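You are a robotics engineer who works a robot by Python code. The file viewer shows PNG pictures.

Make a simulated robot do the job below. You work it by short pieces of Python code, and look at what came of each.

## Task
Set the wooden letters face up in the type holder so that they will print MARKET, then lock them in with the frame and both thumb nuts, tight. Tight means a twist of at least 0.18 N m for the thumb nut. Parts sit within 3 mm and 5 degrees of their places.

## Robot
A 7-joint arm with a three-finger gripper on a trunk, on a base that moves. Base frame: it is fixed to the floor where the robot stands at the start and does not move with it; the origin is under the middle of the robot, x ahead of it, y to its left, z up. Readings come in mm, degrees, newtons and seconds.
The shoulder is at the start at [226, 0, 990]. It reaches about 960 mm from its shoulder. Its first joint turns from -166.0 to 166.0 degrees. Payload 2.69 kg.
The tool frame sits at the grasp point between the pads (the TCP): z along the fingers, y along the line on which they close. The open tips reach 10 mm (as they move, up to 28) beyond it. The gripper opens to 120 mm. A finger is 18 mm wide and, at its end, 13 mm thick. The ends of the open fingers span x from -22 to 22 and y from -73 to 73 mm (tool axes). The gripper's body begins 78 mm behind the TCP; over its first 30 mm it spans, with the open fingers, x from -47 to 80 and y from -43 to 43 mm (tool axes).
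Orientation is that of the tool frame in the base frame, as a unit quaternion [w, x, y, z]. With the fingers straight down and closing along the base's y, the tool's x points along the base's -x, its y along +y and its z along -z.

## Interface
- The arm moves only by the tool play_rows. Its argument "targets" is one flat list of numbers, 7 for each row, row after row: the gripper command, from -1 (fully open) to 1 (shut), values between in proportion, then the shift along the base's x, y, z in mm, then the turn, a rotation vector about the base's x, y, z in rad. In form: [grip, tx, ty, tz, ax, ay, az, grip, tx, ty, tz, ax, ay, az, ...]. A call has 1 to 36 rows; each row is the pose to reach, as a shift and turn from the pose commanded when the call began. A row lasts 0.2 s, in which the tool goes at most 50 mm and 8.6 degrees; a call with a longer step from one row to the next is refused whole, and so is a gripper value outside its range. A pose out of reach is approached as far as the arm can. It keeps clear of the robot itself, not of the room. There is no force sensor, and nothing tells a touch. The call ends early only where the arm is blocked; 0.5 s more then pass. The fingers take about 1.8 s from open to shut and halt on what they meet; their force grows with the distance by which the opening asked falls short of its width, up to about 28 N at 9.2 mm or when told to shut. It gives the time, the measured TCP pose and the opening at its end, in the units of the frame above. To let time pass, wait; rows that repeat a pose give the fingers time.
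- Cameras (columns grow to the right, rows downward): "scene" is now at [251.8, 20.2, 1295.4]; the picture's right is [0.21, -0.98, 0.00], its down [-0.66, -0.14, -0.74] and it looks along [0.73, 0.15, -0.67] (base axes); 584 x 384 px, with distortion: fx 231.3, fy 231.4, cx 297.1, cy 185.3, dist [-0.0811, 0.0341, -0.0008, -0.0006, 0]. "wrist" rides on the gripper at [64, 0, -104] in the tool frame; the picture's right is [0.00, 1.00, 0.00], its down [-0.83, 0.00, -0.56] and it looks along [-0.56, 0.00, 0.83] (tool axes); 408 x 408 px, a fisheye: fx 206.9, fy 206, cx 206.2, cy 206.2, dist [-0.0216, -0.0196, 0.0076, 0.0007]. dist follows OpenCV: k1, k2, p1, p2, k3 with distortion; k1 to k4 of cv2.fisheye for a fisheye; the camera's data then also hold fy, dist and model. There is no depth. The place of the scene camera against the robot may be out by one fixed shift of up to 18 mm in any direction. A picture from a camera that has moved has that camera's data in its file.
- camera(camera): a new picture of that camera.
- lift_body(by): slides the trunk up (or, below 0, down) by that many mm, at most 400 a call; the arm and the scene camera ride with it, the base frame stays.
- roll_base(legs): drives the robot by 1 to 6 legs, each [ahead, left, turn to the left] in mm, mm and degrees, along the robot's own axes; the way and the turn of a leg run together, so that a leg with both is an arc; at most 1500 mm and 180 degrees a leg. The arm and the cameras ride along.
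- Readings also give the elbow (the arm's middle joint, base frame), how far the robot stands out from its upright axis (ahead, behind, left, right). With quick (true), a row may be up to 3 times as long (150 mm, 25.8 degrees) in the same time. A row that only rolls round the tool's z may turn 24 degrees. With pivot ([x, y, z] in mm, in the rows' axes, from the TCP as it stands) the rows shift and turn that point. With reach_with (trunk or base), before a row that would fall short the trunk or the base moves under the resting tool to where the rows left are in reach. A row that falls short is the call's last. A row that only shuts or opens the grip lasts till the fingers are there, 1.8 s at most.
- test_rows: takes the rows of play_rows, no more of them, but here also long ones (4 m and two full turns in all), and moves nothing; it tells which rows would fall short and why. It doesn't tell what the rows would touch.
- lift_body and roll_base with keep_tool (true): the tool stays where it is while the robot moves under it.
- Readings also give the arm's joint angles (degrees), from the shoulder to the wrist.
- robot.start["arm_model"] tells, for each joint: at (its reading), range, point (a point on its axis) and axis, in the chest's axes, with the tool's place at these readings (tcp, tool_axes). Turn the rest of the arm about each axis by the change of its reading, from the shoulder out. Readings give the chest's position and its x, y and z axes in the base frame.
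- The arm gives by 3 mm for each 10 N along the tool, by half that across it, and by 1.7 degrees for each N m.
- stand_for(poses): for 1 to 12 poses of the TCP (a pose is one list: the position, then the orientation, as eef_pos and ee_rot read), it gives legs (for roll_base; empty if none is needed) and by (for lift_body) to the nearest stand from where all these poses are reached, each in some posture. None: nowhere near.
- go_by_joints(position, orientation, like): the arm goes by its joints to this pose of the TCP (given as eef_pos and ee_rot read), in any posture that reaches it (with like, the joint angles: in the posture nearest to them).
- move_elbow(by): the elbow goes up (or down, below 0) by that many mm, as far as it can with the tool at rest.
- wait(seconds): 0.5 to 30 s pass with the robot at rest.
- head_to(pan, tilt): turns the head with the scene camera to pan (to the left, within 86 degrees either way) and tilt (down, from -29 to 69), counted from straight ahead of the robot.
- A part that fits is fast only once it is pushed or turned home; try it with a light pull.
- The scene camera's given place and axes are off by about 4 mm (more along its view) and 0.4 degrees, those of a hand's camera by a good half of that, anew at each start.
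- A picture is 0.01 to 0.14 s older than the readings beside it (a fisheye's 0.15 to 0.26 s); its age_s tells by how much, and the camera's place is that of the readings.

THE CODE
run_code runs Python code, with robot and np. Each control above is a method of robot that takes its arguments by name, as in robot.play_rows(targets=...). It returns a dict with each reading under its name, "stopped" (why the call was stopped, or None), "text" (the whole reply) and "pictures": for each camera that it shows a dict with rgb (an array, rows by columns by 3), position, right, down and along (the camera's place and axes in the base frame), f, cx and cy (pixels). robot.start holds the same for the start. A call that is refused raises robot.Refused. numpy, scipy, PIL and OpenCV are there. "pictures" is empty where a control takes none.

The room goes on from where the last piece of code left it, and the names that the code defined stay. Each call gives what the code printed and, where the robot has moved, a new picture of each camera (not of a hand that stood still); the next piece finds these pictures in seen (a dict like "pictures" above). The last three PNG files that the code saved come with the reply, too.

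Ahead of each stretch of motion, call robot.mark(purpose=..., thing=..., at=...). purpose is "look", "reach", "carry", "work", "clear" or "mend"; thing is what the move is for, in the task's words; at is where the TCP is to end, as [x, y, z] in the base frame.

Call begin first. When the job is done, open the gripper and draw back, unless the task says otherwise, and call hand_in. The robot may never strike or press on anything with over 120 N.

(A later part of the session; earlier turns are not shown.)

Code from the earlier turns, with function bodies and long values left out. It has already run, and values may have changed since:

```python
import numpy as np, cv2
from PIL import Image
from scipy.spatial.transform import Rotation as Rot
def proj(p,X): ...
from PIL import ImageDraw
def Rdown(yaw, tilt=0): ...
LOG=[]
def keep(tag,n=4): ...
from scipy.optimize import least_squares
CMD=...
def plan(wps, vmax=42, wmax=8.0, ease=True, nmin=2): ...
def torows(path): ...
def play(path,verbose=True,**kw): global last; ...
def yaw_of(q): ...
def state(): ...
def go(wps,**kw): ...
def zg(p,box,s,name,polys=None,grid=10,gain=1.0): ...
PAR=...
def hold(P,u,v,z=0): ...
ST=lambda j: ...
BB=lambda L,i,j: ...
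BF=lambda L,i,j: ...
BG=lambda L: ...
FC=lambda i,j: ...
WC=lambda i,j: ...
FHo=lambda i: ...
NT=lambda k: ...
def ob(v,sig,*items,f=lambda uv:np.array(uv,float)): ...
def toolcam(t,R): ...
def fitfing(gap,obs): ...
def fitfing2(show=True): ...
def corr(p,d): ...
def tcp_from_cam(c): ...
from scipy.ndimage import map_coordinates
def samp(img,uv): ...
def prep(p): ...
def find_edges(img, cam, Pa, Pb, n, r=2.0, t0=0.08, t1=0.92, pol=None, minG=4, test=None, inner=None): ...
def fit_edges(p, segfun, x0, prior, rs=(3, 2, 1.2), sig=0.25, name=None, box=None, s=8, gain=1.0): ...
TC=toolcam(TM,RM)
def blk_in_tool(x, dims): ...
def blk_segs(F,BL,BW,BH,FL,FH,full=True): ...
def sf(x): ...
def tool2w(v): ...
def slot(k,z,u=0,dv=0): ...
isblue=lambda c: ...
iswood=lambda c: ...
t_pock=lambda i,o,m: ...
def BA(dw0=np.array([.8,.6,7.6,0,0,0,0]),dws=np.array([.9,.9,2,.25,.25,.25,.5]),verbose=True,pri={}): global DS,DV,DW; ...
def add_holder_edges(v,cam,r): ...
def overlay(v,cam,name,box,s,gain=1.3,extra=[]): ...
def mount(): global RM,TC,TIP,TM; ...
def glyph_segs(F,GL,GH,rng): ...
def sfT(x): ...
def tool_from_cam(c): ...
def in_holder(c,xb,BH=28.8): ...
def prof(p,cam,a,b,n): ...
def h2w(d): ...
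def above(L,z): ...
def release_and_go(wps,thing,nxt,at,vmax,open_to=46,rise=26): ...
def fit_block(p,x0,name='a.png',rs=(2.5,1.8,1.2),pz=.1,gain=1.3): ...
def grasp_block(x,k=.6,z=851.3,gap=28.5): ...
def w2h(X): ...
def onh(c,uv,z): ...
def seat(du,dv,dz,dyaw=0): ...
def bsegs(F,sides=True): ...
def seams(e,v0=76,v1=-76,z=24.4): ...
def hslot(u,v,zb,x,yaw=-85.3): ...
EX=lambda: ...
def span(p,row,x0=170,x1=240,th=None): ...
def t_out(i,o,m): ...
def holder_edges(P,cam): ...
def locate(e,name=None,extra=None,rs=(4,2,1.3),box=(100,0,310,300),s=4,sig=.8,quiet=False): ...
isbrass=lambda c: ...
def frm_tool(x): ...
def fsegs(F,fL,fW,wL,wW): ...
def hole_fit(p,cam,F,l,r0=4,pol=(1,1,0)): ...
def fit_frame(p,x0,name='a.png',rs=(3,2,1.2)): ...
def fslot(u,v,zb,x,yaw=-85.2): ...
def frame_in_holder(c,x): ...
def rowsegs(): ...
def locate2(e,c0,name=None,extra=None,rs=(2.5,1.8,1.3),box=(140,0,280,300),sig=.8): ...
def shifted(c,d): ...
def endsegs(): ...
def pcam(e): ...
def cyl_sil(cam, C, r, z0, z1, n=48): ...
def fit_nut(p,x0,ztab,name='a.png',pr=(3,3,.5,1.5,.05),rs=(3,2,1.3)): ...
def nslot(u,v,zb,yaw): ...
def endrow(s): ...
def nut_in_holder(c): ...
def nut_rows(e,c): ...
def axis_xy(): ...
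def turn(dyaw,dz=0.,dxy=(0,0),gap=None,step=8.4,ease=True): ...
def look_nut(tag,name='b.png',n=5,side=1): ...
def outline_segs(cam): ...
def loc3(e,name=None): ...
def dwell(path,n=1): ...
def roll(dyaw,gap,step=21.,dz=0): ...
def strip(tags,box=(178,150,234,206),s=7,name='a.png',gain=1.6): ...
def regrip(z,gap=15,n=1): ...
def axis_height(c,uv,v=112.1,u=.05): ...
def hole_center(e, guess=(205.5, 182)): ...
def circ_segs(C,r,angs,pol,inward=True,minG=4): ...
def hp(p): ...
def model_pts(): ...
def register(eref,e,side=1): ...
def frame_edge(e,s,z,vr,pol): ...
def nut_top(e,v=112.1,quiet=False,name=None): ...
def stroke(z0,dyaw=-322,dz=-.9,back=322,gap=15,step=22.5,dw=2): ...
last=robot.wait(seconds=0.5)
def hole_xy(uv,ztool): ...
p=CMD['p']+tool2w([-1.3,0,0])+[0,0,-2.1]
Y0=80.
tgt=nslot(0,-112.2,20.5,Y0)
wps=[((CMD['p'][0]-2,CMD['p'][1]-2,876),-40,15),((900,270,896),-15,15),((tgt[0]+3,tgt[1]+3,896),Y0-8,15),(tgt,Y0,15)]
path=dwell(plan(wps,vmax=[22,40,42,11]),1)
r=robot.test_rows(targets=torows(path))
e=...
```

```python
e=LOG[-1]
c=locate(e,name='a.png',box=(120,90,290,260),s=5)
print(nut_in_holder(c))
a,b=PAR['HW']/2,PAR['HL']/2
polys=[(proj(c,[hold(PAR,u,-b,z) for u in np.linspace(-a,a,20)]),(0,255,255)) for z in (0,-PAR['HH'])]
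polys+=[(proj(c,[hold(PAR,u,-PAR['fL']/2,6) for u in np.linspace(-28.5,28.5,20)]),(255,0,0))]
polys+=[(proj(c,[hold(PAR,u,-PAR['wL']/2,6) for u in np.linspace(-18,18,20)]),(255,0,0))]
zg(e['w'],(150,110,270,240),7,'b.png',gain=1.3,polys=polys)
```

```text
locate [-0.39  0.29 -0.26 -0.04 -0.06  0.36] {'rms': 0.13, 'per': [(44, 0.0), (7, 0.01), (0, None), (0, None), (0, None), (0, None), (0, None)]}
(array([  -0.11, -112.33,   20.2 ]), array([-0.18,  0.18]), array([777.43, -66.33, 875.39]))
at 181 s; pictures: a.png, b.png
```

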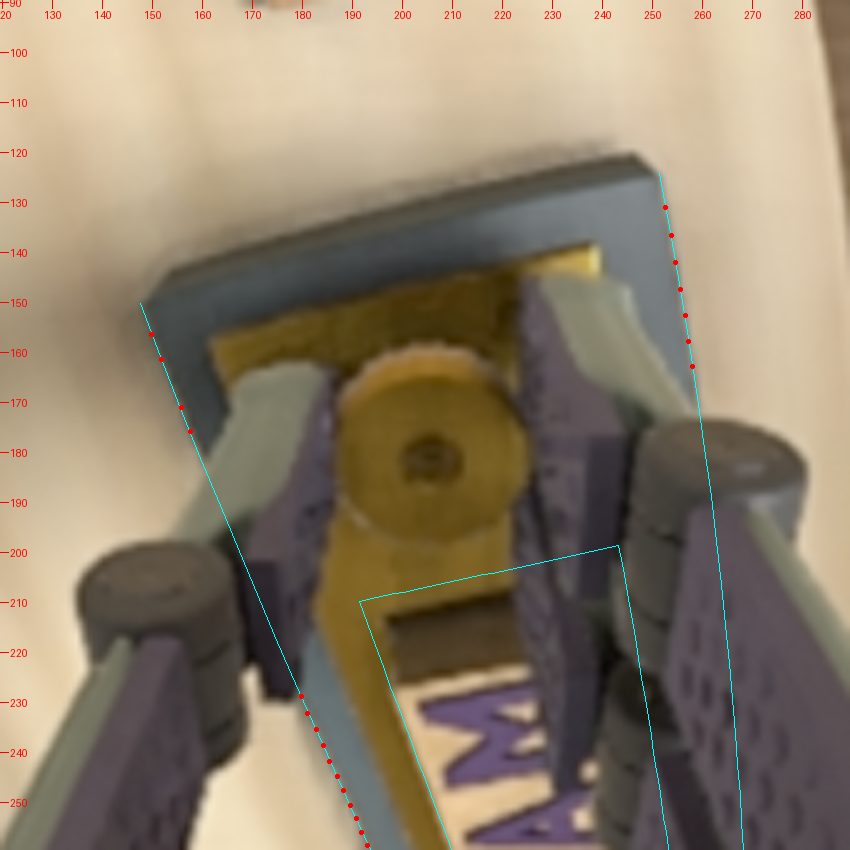

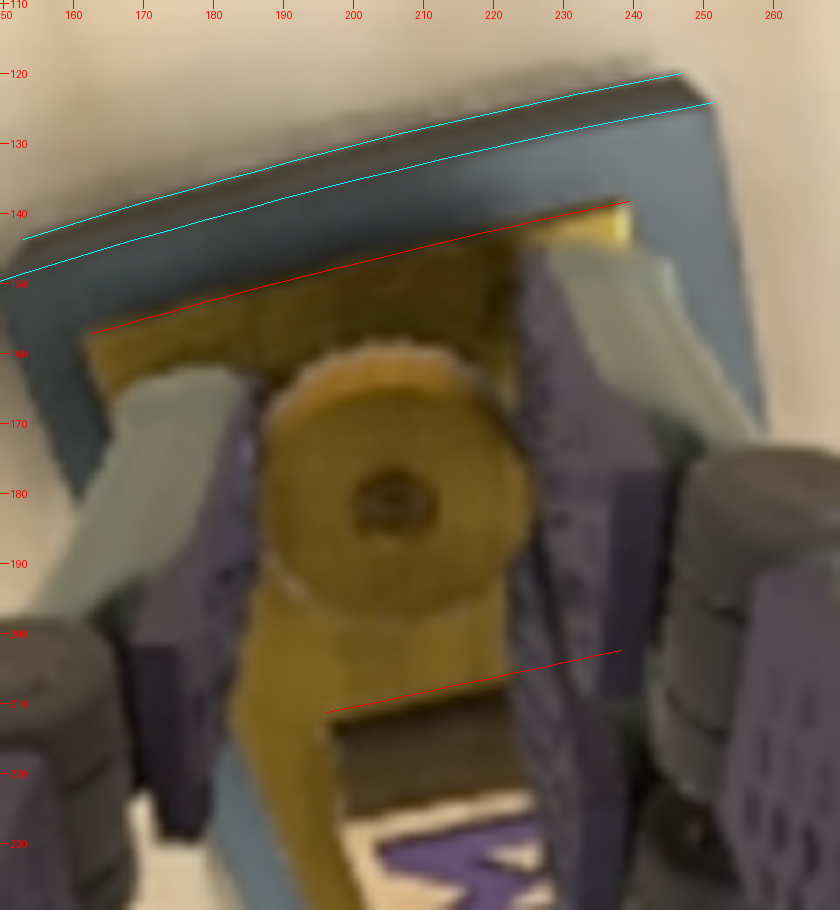

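```python
play(dwell(turn(-14,dz=-6.0,dxy=(.1,.1),step=4),1))
e=keep('nut1 on'); loc3(e)
nut_top(e,v=-112.1)
strip(['nut1 hover','nut1 on'],box=(174,146,238,210),s=8)
```

```text
t 182.1 cmd [777.12 -65.21 868.69] 66.0 15.0 | meas [776.8, -65.5, 869.1] d [-0.32 -0.29  0.41] yaw 66.17 tilt [0.03 0.16] gap 24.7 
   j [-49.1, 107.7, 79.2, 125.9, -110.6, -88.2, -144.2] elbow [670.6, 278.5, 1105.4] chest [322.2, 44.3, 988.5]
nut1 on [   0.49 -111.36   14.21] [0.14 0.07] [777.87 -65.38 869.41] [776.8 -65.5 869.1] [-0.6   0.1   0.36  0.01 -0.01 -0.28] {'rms': 0.1, 'per': [(86, 0.0), (0, None), (20, -0.01), (0, None)]}
nut1 on uv [206.72 181.4 ] r [10.92  3.79] top z, side miss 26.91 0.61 rms 0.21
at 182 s; pictures: scene, wrist, a.png
```

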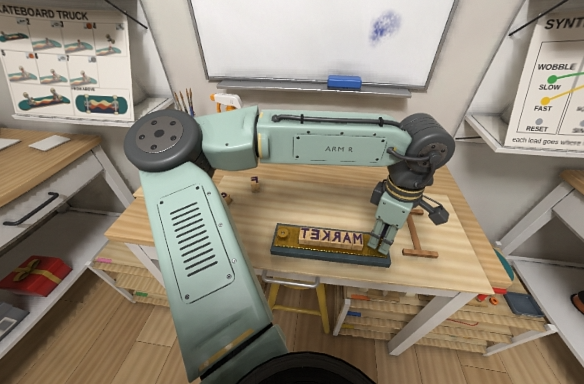

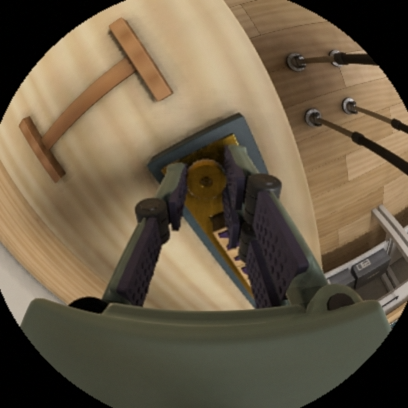

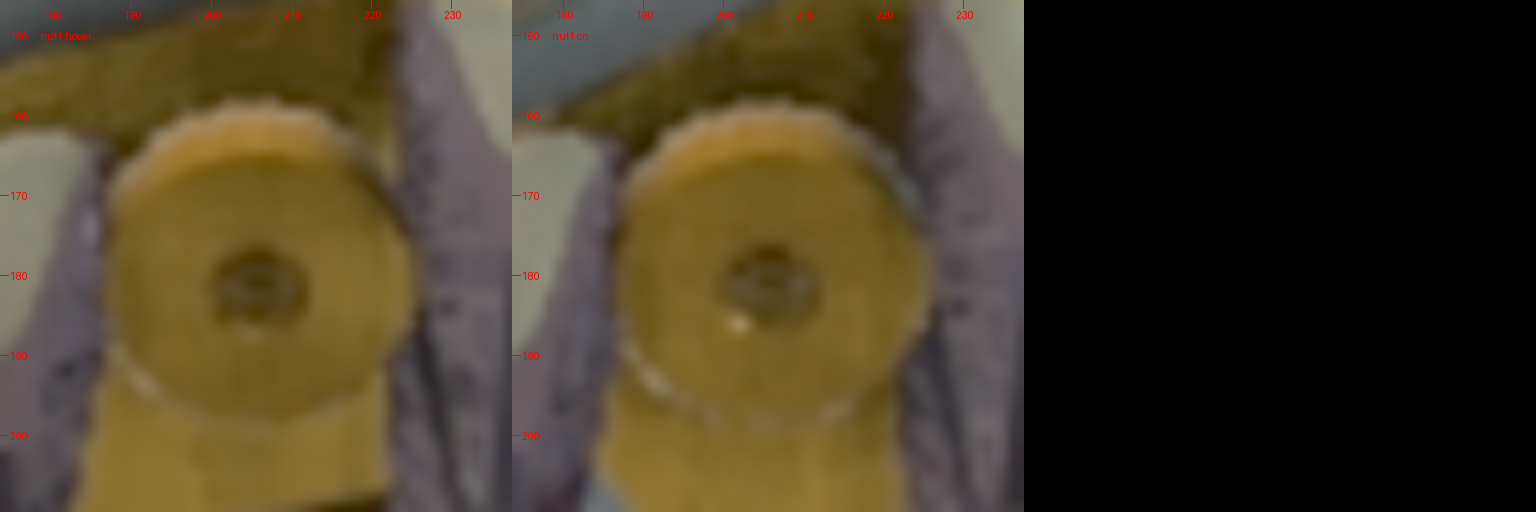

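```python
robot.mark(purpose='work',thing='thumb nut',at=[777.1,-66.5,861.5])
ax=np.array([776.8,-65.7])
pa=plan([((*ax,865.4),CMD['yaw']-40,15)],ease=False)
play(pa,verbose=False)
play(dwell(roll(-262,15,step=22.5,dz=-1.0),2))
e=keep('nut1 t1'); loc3(e,'b.png')
nut_top(e,v=-112.1)
strip(['nut1 on','nut1 t1'],box=(174,146,238,210),s=8)
```

```text
t 186.7 cmd [776.8 -65.7 864.4] -236.0 15.0 | meas [776.7, -65.9, 864.5] d [-0.1 -0.2  0.1] yaw 124.21 tilt [0.26 0.25] gap 24.7 
   j [-46.4, 96.6, 74.7, 126.3, -104.3, -98.5, 154.1] elbow [693.1, 280.0, 1040.9] chest [321.3, 44.5, 988.6]
nut1 t1 [  -1.28 -110.83    7.36] [0.13 0.21] [775.56 -64.77 862.56] [776.7 -65.9 864.5] [ 1.22 -0.1   2.78 -0.01  0.02  0.11] {'rms': 0.27, 'per': [(54, -0.07), (0, None), (75, -0.0), (0, None)]}
nut1 t1 uv [205.48 181.89] r [11.73  3.89] top z, side miss 22.5 0.47 rms 0.18
at 187 s; pictures: scene, wrist, b.png, a.png
```

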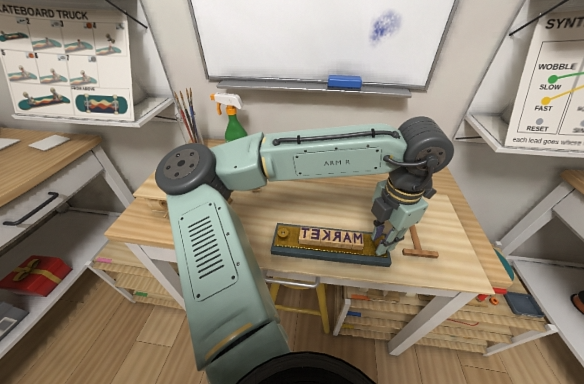

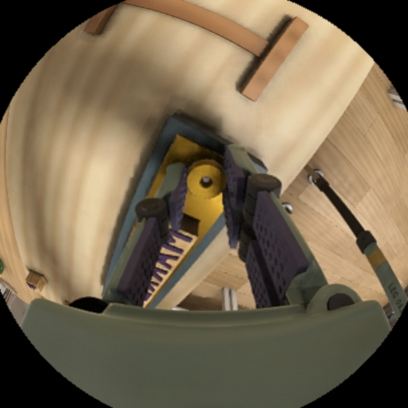

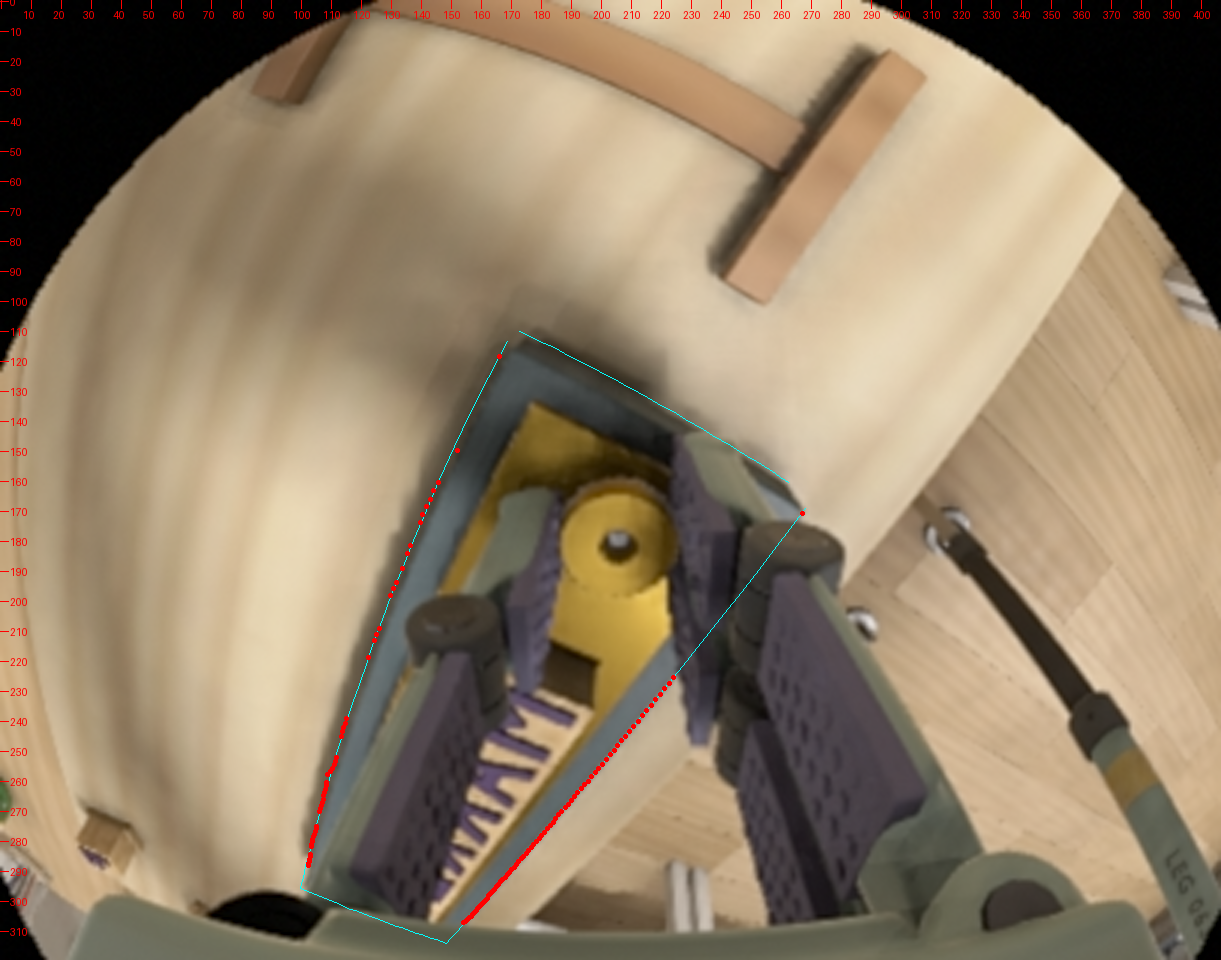

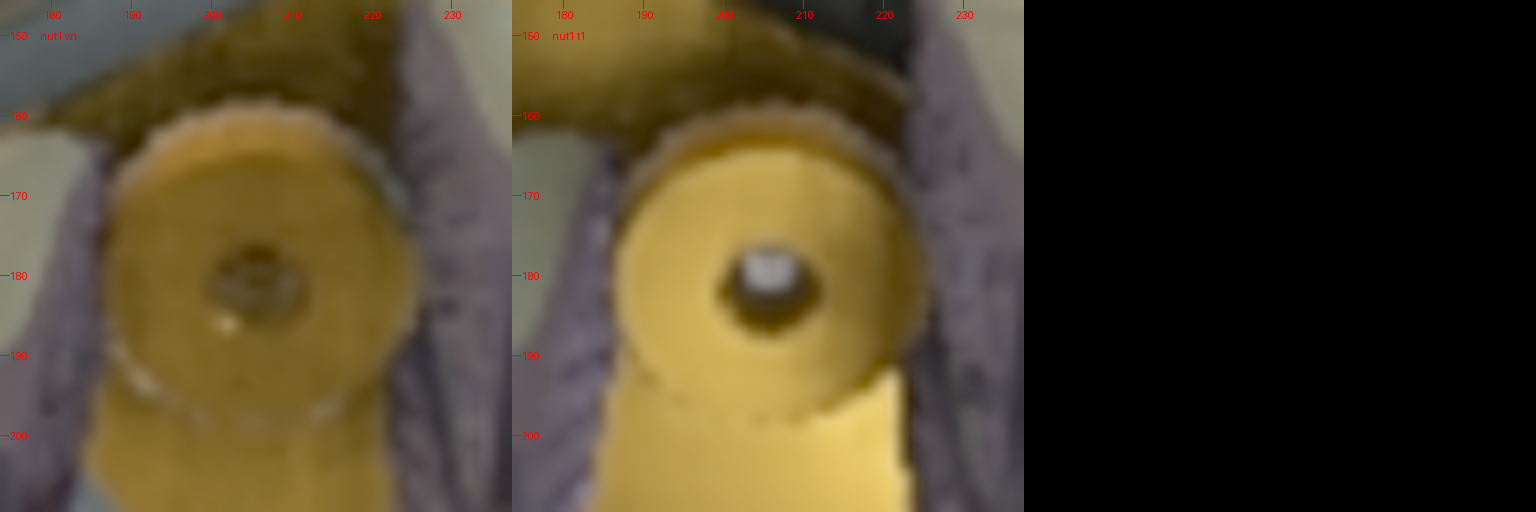

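```python
stroke(864.0,dyaw=-322,dz=-.9,back=316)
e=keep('nut1 t2'); e['cam']=pcam(e)
nut_top(e,v=-112.1)
strip(['nut1 t1','nut1 t2','nut2 t3','nut2 t4','nut2 t5','nut2 t9'],box=(180,152,232,204),s=8)
```

```text
t 194.9 cmd [776.8 -65.7 863.1] -242.0 15.0 | meas [776.8, -66.2, 863.2] d [ 0.  -0.5  0.1] yaw 118.15 tilt [0.24 0.39] gap 24.7 
   j [-45.9, 95.2, 74.7, 126.4, -103.2, -99.4, 159.8] elbow [696.8, 280.4, 1034.0] chest [322.0, 45.1, 990.9]
nut1 t2 uv [205.07 184.5 ] r [12.06  3.38] top z, side miss 21.93 -0.11 rms 0.3
at 195 s; pictures: scene, wrist, a.png
```

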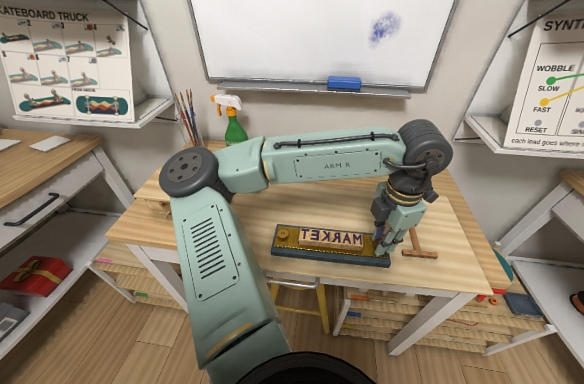

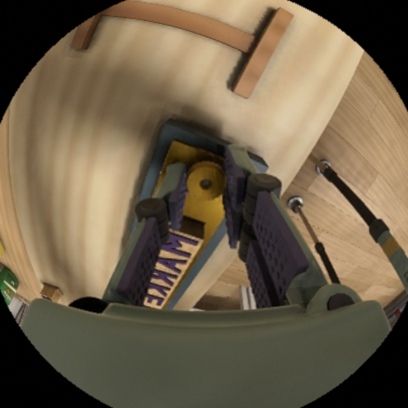

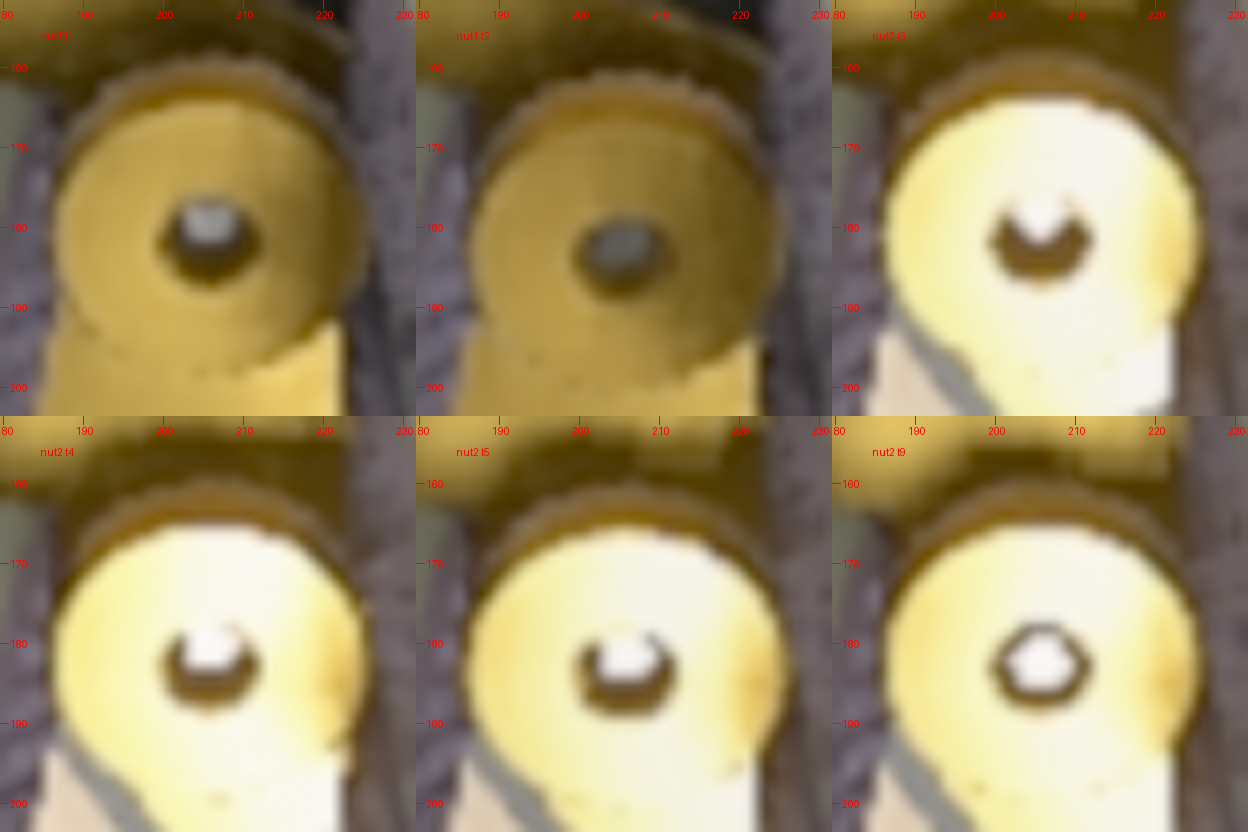

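```python
REFR=LOG[-1]
for k,z0 in ((3,863.0),(4,862.1)):
    stroke(z0)
    e=keep(f'nut1 t{k}')
    try:
        register(REFR,e); nut_top(e,v=-112.1)
    except Exception as ex: print('fit',ex)
strip(['nut1 t2','nut1 t3','nut1 t4'],box=(180,152,232,204),s=9)
```

```text
t 203.6 cmd [776.8 -65.7 862.1] -242.0 15.0 | meas [778.9, -66.2, 862.5] d [ 2.1 -0.5  0.4] yaw 118.15 tilt [0.41 0.02] gap 24.7 
   j [-46.0, 94.8, 73.8, 126.4, -103.3, -99.9, 159.6] elbow [695.4, 279.8, 1029.7] chest [321.7, 44.5, 986.9]
nut1 t3 tcp [777.68 -66.85 862.82] read [778.9 -66.2 862.5] yaw 118.44 read 118.15 res 0.45
nut1 t3 uv [205.59 183.59] r [11.7   4.05] top z, side miss 19.68 0.02 rms 0.14
t 212.3 cmd [776.8 -65.7 861.2] -242.0 15.0 | meas [777.4, -65.5, 860.9] d [ 0.6  0.2 -0.3] yaw 117.99 tilt [0.06 0.1 ] gap 24.5 
   j [-45.7, 93.2, 74.2, 126.7, -102.0, -100.9, 159.5] elbow [695.9, 276.2, 1022.3] chest [322.1, 44.6, 992.5]
nut1 t4 tcp [777.1  -65.86 861.35] read [777.4 -65.5 860.9] yaw 118.0 read 117.99 res 0.37
nut1 t4 uv [205.68 183.22] r [11.98  3.79] top z, side miss 19.88 0.01 rms 0.2
at 212 s; pictures: scene, wrist, a.png
```

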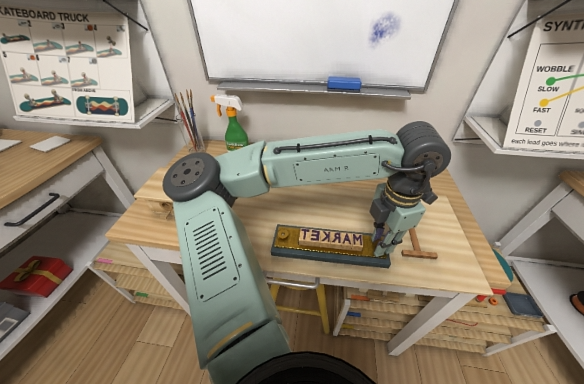

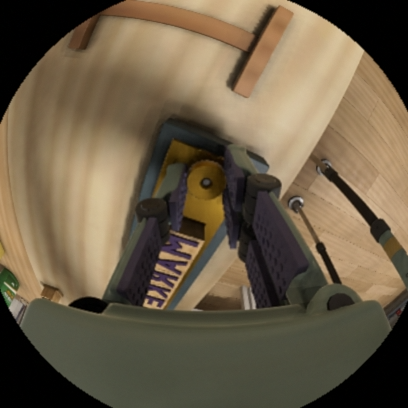

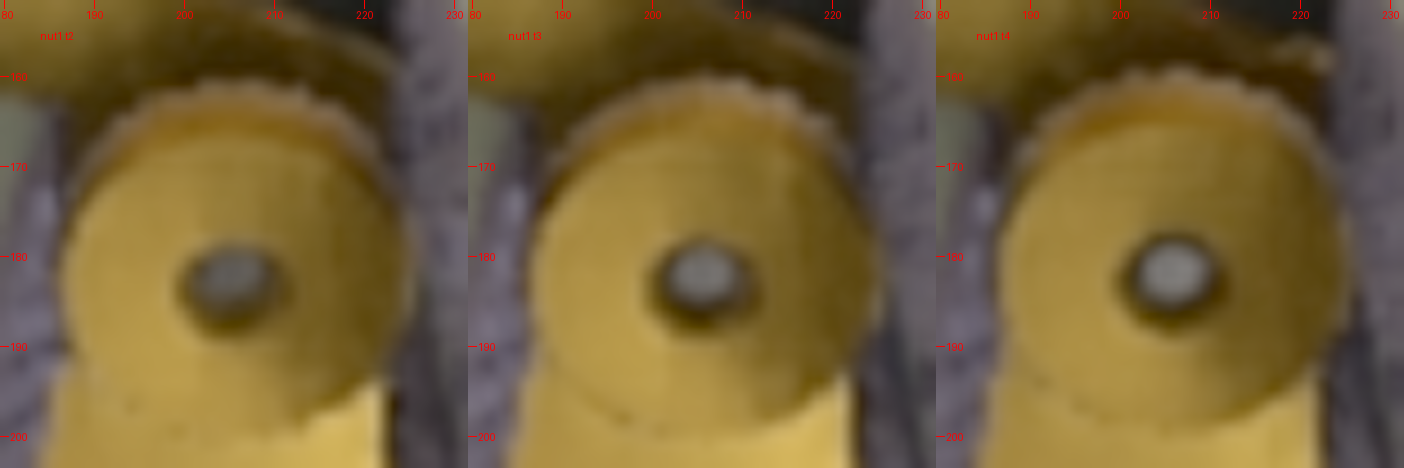

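```python
stroke(861.3,dz=-.7)
e=keep('nut1 t5')
register(REFR,e); nut_top(e,v=-112.1)
strip(['nut1 t3','nut1 t4','nut1 t5'],box=(180,152,232,204),s=9)
```

```text
t 221.4 cmd [776.8 -65.7 860.6] -242.0 15.0 | meas [778.4, -66.3, 861.8] d [ 1.6 -0.6  1.2] yaw 118.09 tilt [0.02 0.26] gap 24.3 
   j [-45.4, 92.3, 73.7, 126.5, -101.8, -101.7, 159.4] elbow [700.5, 276.3, 1019.5] chest [321.4, 45.4, 992.4]
nut1 t5 tcp [777.26 -66.65 862.29] read [778.4 -66.3 861.8] yaw 118.19 read 118.09 res 0.52
nut1 t5 uv [205.83 182.34] r [11.65  3.93] top z, side miss 18.26 0.44 rms 0.19
at 221 s; pictures: scene, wrist, a.png
```

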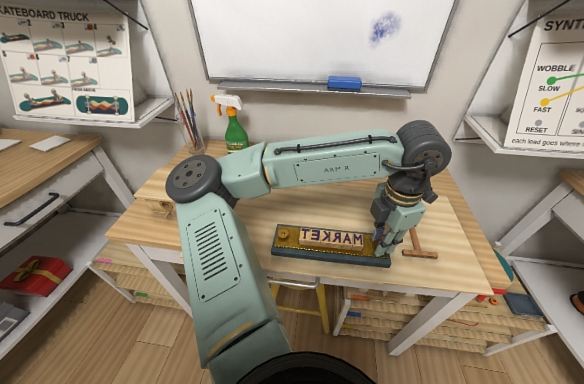

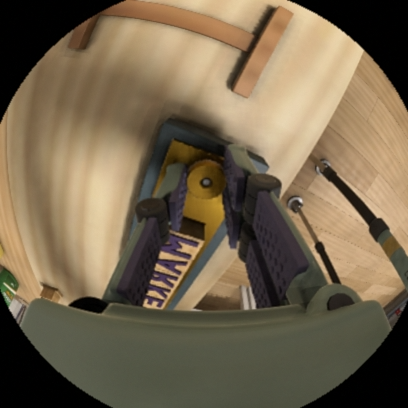

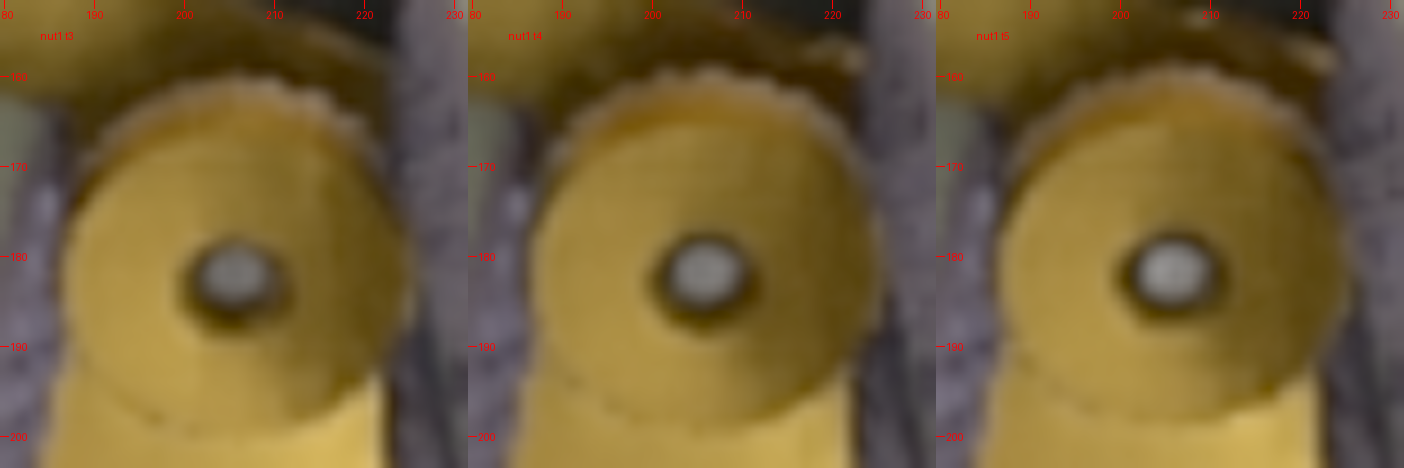

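```python
from scipy.special import erf
def holefit(e,c0=(205.6,182.8),show=None):
    im=e['w']['f32'] if 'f32' in e['w'] else e['w']['rgb'].astype(float)
    yy,xx=np.mgrid[172:195,195:217]; m=np.hypot(xx-c0[0],yy-c0[1])<9.5
    X,Y=xx[m].astype(float),yy[m].astype(float); I=im[172:195,195:217][m]
    def basis(x):
        hx,hy,hr,sx,sy,sr,sg=x
        H=.5*(1+erf((hr-np.hypot(X-hx,(Y-hy)/.89))/sg)); S=.5*(1+erf((sr-np.hypot(X-sx,(Y-sy)/.89))/sg))*H
        return np.c_[1-H,(1-H)*(X-hx)/8,(1-H)*(Y-hy)/8,H-S,S]
    def f(x):
        B=basis(x); co=np.linalg.lstsq(B,I,rcond=None)[0]; return np.r_[(B@co-I).ravel(),(x[2]-6.1)*10,(x[5]-4.1)*10]
    s=least_squares(f,[c0[0],c0[1],6.1,c0[0],c0[1]-1,4.1,1.2]); x=s.x
    print(e['tag'],'hole',x[:3],'tip',x[3:6],'dy',round(x[4]-x[1],2),'depth mm',round(-(x[4]-x[1])/.73,2),'blur',round(x[6],2),'rms',round(np.std(s.fun),1)); return x
T={x['tag']:x for x in LOG}
for t in ['nut2 t3','nut2 t4','nut2 t5','nut2 t6','nut2 t7','nut2 t8','nut2 t9','nut2 held','nut2 free']+[f'nut1 t{k}' for k in range(1,6)]: holefit(T[t])
print([ (t,T[t]['gap']) for t in T if t.startswith('nut')])
```

```text
nut2 t3 hole [205.6  181.65   6.16] tip [205.58 177.78   3.59] dy -3.87 depth mm 5.3 blur 1.38 rms 9.8
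nut2 t4 hole [205.77 182.97   6.12] tip [205.96 179.74   3.64] dy -3.22 depth mm 4.42 blur 1.25 rms 12.2
nut2 t5 hole [205.82 183.86   6.33] tip [205.92 180.99   3.64] dy -2.87 depth mm 3.93 blur 1.25 rms 12.1
nut2 t6 hole [205.68 182.92   6.07] tip [205.82 181.29   3.5 ] dy -1.63 depth mm 2.24 blur 1.34 rms 9.3
nut2 t7 hole [205.69 181.81   6.04] tip [205.88 180.71   3.58] dy -1.1 depth mm 1.5 blur 1.39 rms 12.5
nut2 t8 hole [205.74 182.83   6.07] tip [205.82 182.04   3.56] dy -0.8 depth mm 1.09 blur 1.32 rms 10.3
nut2 t9 hole [205.66 183.07   6.1 ] tip [205.78 182.32   3.76] dy -0.75 depth mm 1.03 blur 1.37 rms 11.5
nut2 held hole [205.7  183.17   6.  ] tip [205.72 182.42   3.7 ] dy -0.75 depth mm 1.03 blur 1.37 rms 12.1
nut2 free hole [204.36 181.88   6.  ] tip [204.58 181.13   3.62] dy -0.75 depth mm 1.03 blur 1.44 rms 10.0
nut1 t1 hole [205.82 181.78   6.18] tip [205.56 178.9    3.19] dy -2.87 depth mm 3.94 blur 1.47 rms 7.6
nut1 t2 hole [205.65 183.74   6.08] tip [205.14 181.16   3.97] dy -2.58 depth mm 3.54 blur 1.55 rms 4.7
nut1 t3 hole [205.74 183.46   6.06] tip [205.87 181.76   3.26] dy -1.7 depth mm 2.33 blur 1.6 rms 4.6
nut1 t4 hole [206.08 182.81   6.25] tip [205.94 181.75   3.21] dy -1.06 depth mm 1.46 blur 1.39 rms 4.9
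nut1 t5 hole [205.89 182.32   6.11] tip [205.69 181.68   3.2 ] dy -0.64 depth mm 0.88 blur 1.36 rms 5.3
[('nut2 gripped', 24.8), ('nut2 hover', 24.8), ('nut2 on', 24.8), ('nut2 on2', 24.8), ('nut2 t1', 24.8), ('nut2 t1b', 24.8), ('nut2 t2', 24.8), ('nut2 t3', 24.2), ('nut2 open1', 32.4), ('nut2 back1', 32.4), ('nut2 g2', 24.8), ('nut2 t4', 24.8), ('nut2 t5', 24.8), ('nut2 t6', 24.1), ('nut2 t7', 24.8), ('nut2 t8', 24.8), ('nut2 t9', 24.7), ('nut2 held', 24.7), ('nut2 free', 33.7), ('nut1 gripped', 24.7), ('nut1 hover', 24.7), ('nut1 on', 24.7), ('nut1 t1', 24.7), ('nut1 t2', 24.7), ('nut1 t3', 24.7), ('nut1 t4', 24.5), ('nut1 t5', 24.3)]
at 221 s; pictures: none, as the robot has not moved
```

```python
stroke(860.6,dyaw=-180,dz=0,back=180,gap=0,dw=0)
im0=dict(last['pictures']['wrist']); print('age',im0.get('age_s'))
e=keep('nut1 t6')
register(REFR,e); nut_top(e,v=-112.1); holefit(e)
strip(['nut1 t4','nut1 t5','nut1 t6'],box=(180,152,232,204),s=9)
```

```text
t 226.9 cmd [776.8 -65.7 860.6] -242.0 0.0 | meas [777.4, -66.7, 861.0] d [ 0.6 -1.   0.4] yaw 118.15 tilt [-0.1   0.06] gap 25.2 
   j [-45.9, 94.3, 74.6, 126.6, -102.8, -99.7, 159.5] elbow [694.5, 280.1, 1030.7] chest [322.1, 44.1, 992.0]
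Traceback (most recent call last):
  File "code114", line 2, in <module>
    im0=dict(last['pictures']['wrist']); print('age',im0.get('age_s'))
             ~~~~~~~~~~~~~~~~^^^^^^^^^
KeyError: 'wrist'
at 227 s; pictures: scene, wrist
```

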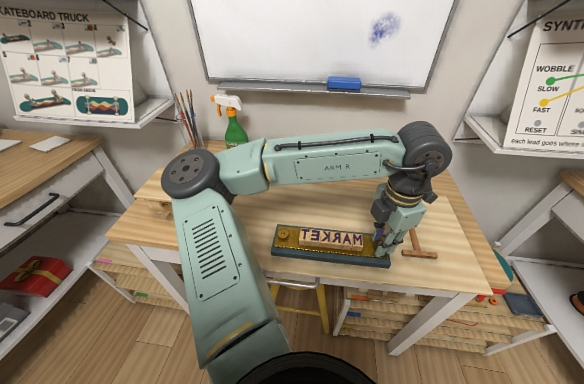

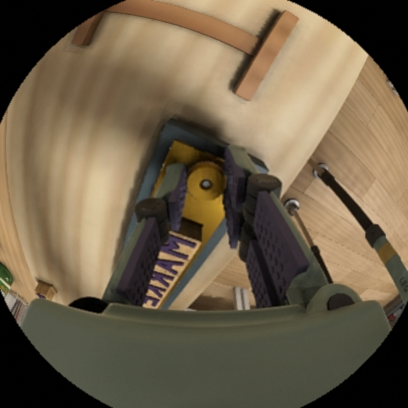

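```python
print(seen['wrist'].get('age_s'))
e=keep('nut1 t6')
register(REFR,e); nut_top(e,v=-112.1); holefit(e)
strip(['nut1 t4','nut1 t5','nut1 t6'],box=(180,152,232,204),s=9)
```

```text
0.179
nut1 t6 tcp [777.4  -67.11 861.26] read [777.4 -66.7 861. ] yaw 118.91 read 118.15 res 0.52
nut1 t6 uv [205.5  184.38] r [11.76  3.89] top z, side miss 18.92 0.08 rms 0.18
nut1 t6 hole [205.64 184.28   6.15] tip [205.67 183.29   3.3 ] dy -1.0 depth mm 1.37 blur 1.33 rms 5.6
at 227 s; pictures: a.png
```

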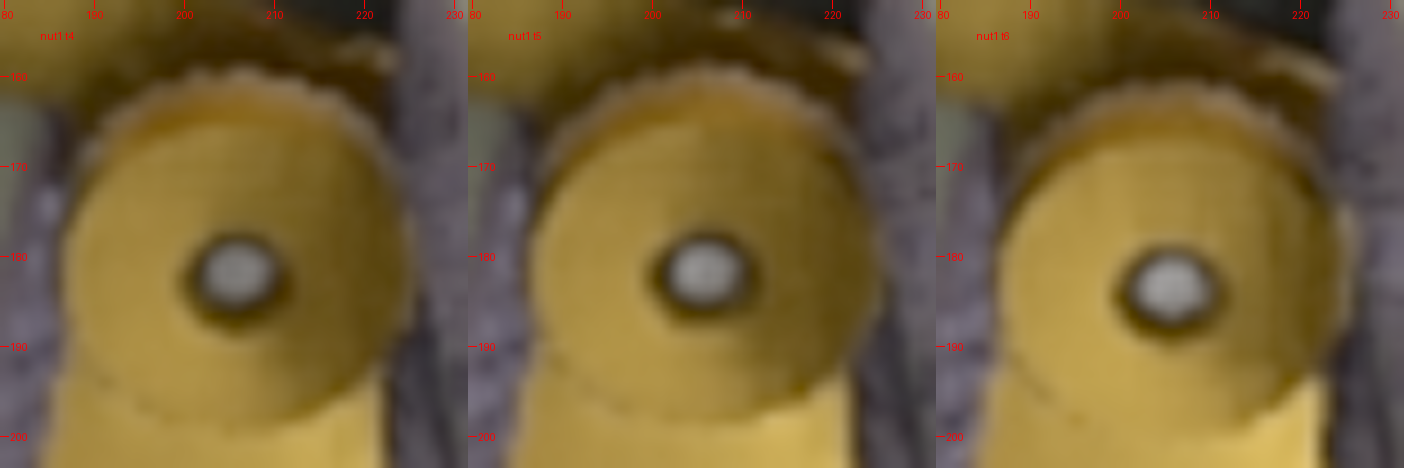

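```python
T={x['tag']:x for x in LOG}
def unwrap(e,hole,ztop=16.5):
    im=e['w']['f32']; C=hole_xy(hole,ztop); th=np.radians(np.arange(-180,180,1.))
    rows=[]
    for r in np.arange(9,16,.1):
        P=np.c_[C[0]+r*np.cos(th),C[1]+r*np.sin(th),np.full_like(th,ztop)]; q=proj(TC,P)
        rows.append(np.stack([map_coordinates(im[...,k],[q[:,1],q[:,0]],order=3) for k in range(3)],-1))
    side=[]
    for z in np.arange(0,9,.15):
        P=np.c_[C[0]+12.3*np.cos(th),C[1]+12.3*np.sin(th),np.full_like(th,ztop+z)]; q=proj(TC,P)
        side.append(np.stack([map_coordinates(im[...,k],[q[:,1],q[:,0]],order=3) for k in range(3)],-1))
    return np.array(rows),np.array(side)
ims=[]
for t in ['nut1 gripped','nut1 hover','nut1 on']+[f'nut1 t{k}' for k in range(1,7)]:
    h=holefit(T[t])[:2] if ' t' in t else (205.7,181.5)
    a,b=unwrap(T[t],h); I=np.vstack([b[:,90:270]]); I=255*(np.clip(I,0,255)/255)**(1/1.5)
    I=Image.fromarray(I.astype(np.uint8)).resize((900,110),Image.BICUBIC); ImageDraw.Draw(I).text((2,2),t,fill=(255,0,0)); ims.append(np.array(I))
Image.fromarray(np.vstack(ims)).save('a.png')
```

```text
nut1 t1 hole [205.82 181.78   6.18] tip [205.56 178.9    3.19] dy -2.87 depth mm 3.94 blur 1.47 rms 7.6
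nut1 t2 hole [205.65 183.74   6.08] tip [205.14 181.16   3.97] dy -2.58 depth mm 3.54 blur 1.55 rms 4.7
nut1 t3 hole [205.74 183.46   6.06] tip [205.87 181.76   3.26] dy -1.7 depth mm 2.33 blur 1.6 rms 4.6
nut1 t4 hole [206.08 182.81   6.25] tip [205.94 181.75   3.21] dy -1.06 depth mm 1.46 blur 1.39 rms 4.9
nut1 t5 hole [205.89 182.32   6.11] tip [205.69 181.68   3.2 ] dy -0.64 depth mm 0.88 blur 1.36 rms 5.3
nut1 t6 hole [205.64 184.28   6.15] tip [205.67 183.29   3.3 ] dy -1.0 depth mm 1.37 blur 1.33 rms 5.6
at 227 s; pictures: a.png
```

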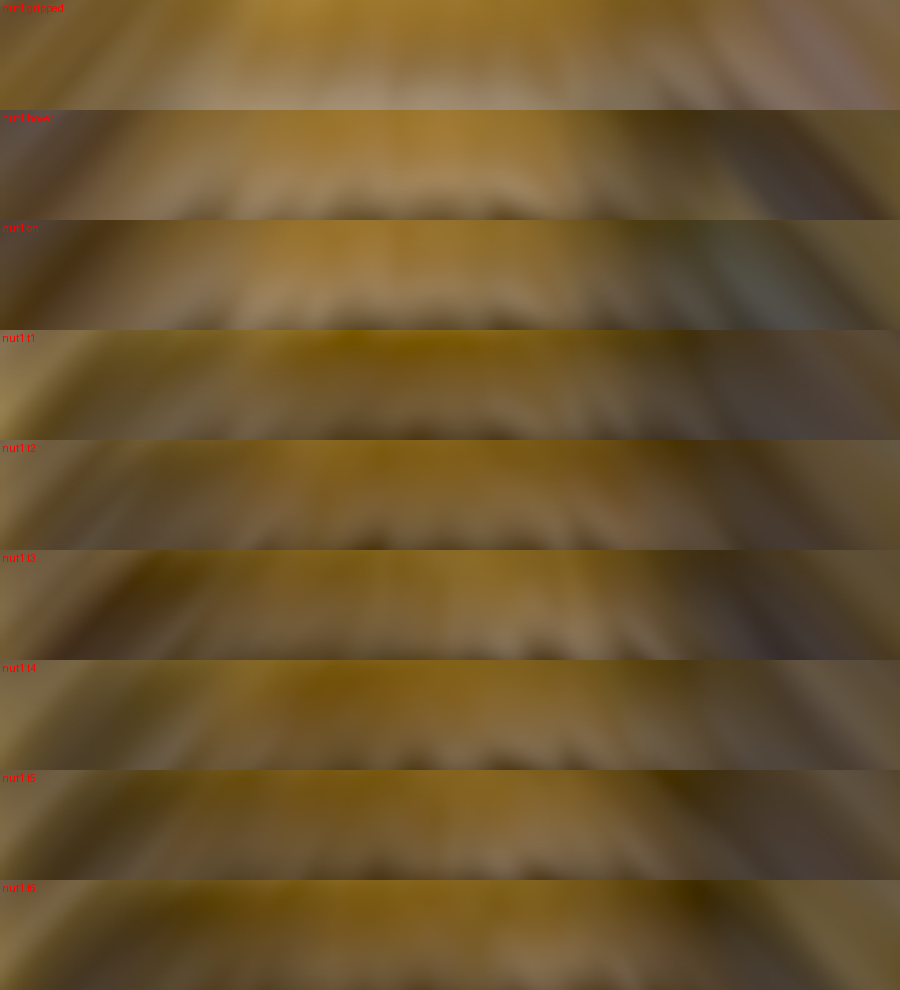

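```python
last=robot.wait(seconds=.5); state()
e=keep('nut1 held')
register(REFR,e); nut_top(e,v=-112.1); holefit(e)
print([round(yaw_of(T[t]['q'])[0],2) for t in T if t.startswith('nut1 t')])
print(e['w'].get('age_s'))
```

```text
t 227.4 cmd [776.8 -65.7 860.6] -242.0 0.0 | meas [777.4, -66.7, 861.0] d [ 0.6 -1.   0.4] yaw 118.15 tilt [-0.1   0.06] gap 25.2 
   j [-45.9, 94.2, 74.6, 126.6, -102.8, -99.7, 159.6] elbow [694.5, 280.1, 1030.7] chest [322.0, 44.1, 991.9]
nut1 held tcp [777.34 -67.   861.39] read [777.4 -66.7 861. ] yaw 118.17 read 118.15 res 0.36
nut1 held uv [205.3  183.92] r [11.7   3.89] top z, side miss 18.75 0.08 rms 0.23
nut1 held hole [205.59 183.77   6.16] tip [205.56 183.     3.28] dy -0.77 depth mm 1.06 blur 1.36 rms 4.4
[np.float64(124.21), np.float64(118.15), np.float64(118.15), np.float64(117.99), np.float64(118.09), np.float64(118.15)]
0.187
at 227 s; pictures: scene, wrist
```

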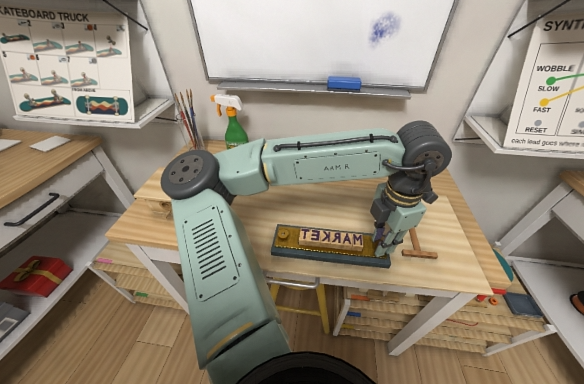

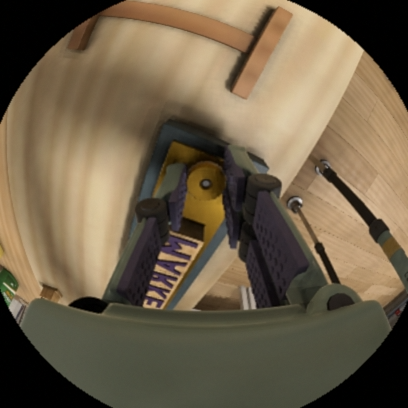

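```python
p=CMD['p'].copy()
play(np.array([[*(p+[0,0,z]),CMD['yaw'],0] for z in (2.5,5,6.5,6.5)]))
e=keep('nut1 pull',n=2)
register(REFR,e); nut_top(e,v=-112.1); holefit(e)
strip(['nut1 held','nut1 pull'],box=(150,110,270,260),s=5)
```

```text
t 228.3 cmd [776.8 -65.7 867.1] -242.0 0.0 | meas [776.6, -66.7, 865.7] d [-0.2 -1.  -1.4] yaw 118.25 tilt [-0.31 -0.08] gap 25.2 
   j [-46.0, 94.3, 74.0, 126.3, -103.2, -100.1, 159.8] elbow [695.7, 277.5, 1029.4] chest [322.4, 44.1, 991.8]
nut1 pull tcp [776.98 -67.2  866.27] read [776.6 -66.7 865.7] yaw 117.78 read 118.25 res 0.79
nut1 pull uv [205.44 183.7 ] r [11.59  4.03] top z, side miss 23.27 0.61 rms 0.23
nut1 pull hole [205.6  183.82   6.06] tip [205.59 183.05   3.32] dy -0.77 depth mm 1.06 blur 1.46 rms 4.5
at 228 s; pictures: scene, wrist, a.png
```

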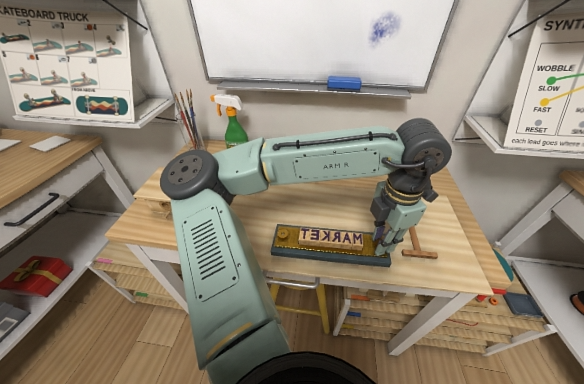

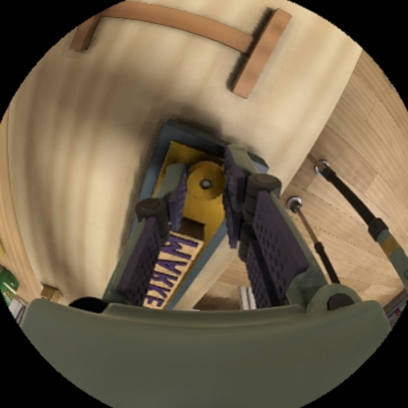

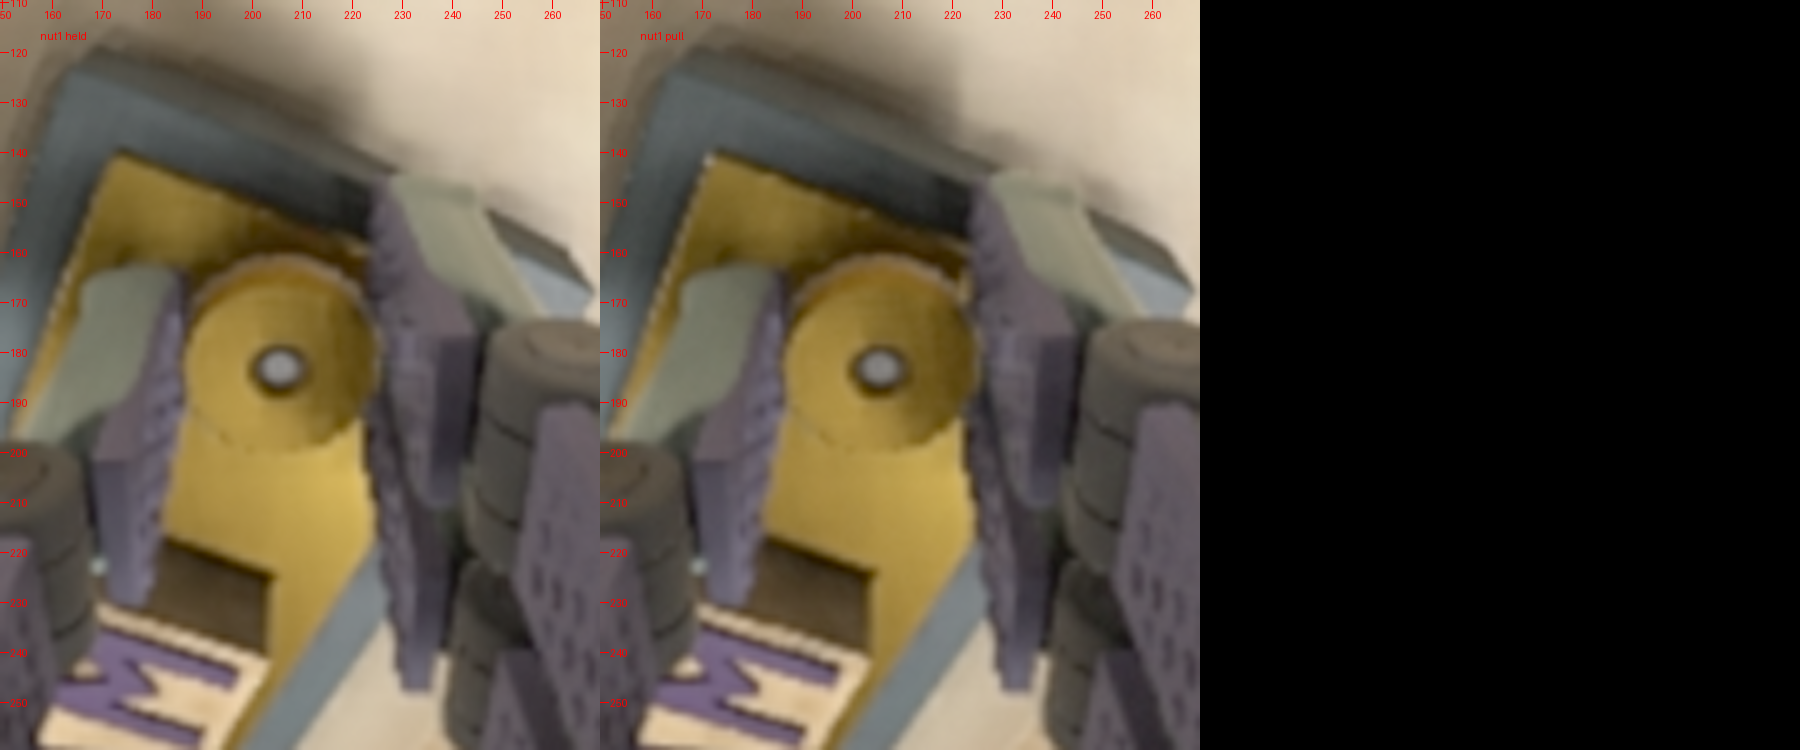

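```python
rows=[[*(p+[0,0,z]),-242+dy,0] for z,dy in ((4.5,0),(2.5,0),(.8,0),(0,0),(0,-6),(0,-6))]
play(np.array(rows))
e=keep('nut1 down',n=3)
register(REFR,e); nut_top(e,v=-112.1); holefit(e)
T={x['tag']:x for x in LOG}
a,b=PAR['HW']/2,PAR['HL']/2
ims=[]
for t in ['nut1 t2','nut1 t4','nut1 held']:
    c=T[t]['cam']
    # orthorectify on the frame's top plane
    uu,vv=np.meshgrid(np.arange(10,46,.06),np.arange(-140,-104,.06))
    P=hold(PAR,0,0,6)+Rot.from_euler('z',PAR['hyaw'],degrees=True).apply(np.c_[uu.ravel(),vv.ravel(),0*uu.ravel()])
    q=proj(c,P); im=T[t]['w']['f32']
    I=np.stack([map_coordinates(im[...,k],[q[:,1],q[:,0]],order=3) for k in range(3)],-1).reshape(*uu.shape,3)
    I=(255*(np.clip(I,0,255)/255)**(1/1.5)).astype(np.uint8); I[::100]=255; I[:,::100]=255; ims.append(I)
Image.fromarray(np.hstack(ims)).save('a.png')
```

```text
t 229.7 cmd [776.8 -65.7 860.6] -248.0 0.0 | meas [778.0, -65.3, 860.1] d [ 1.2  0.4 -0.5] yaw 112.59 tilt [0.22 0.13] gap 24.3 
   j [-45.8, 94.0, 74.6, 126.7, -102.3, -100.1, 165.0] elbow [697.5, 276.7, 1026.0] chest [322.1, 44.4, 992.5]
nut1 down tcp [777.66 -65.61 860.27] read [778.  -65.3 860.1] yaw 112.7 read 112.59 res 1.0
nut1 down uv [205.24 183.35] r [11.77  4.  ] top z, side miss 19.06 -0.84 rms 0.2
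nut1 down hole [205.6  183.04   6.41] tip [205.65 182.43   3.38] dy -0.61 depth mm 0.84 blur 1.43 rms 4.2
at 230 s; pictures: scene, wrist, a.png
```

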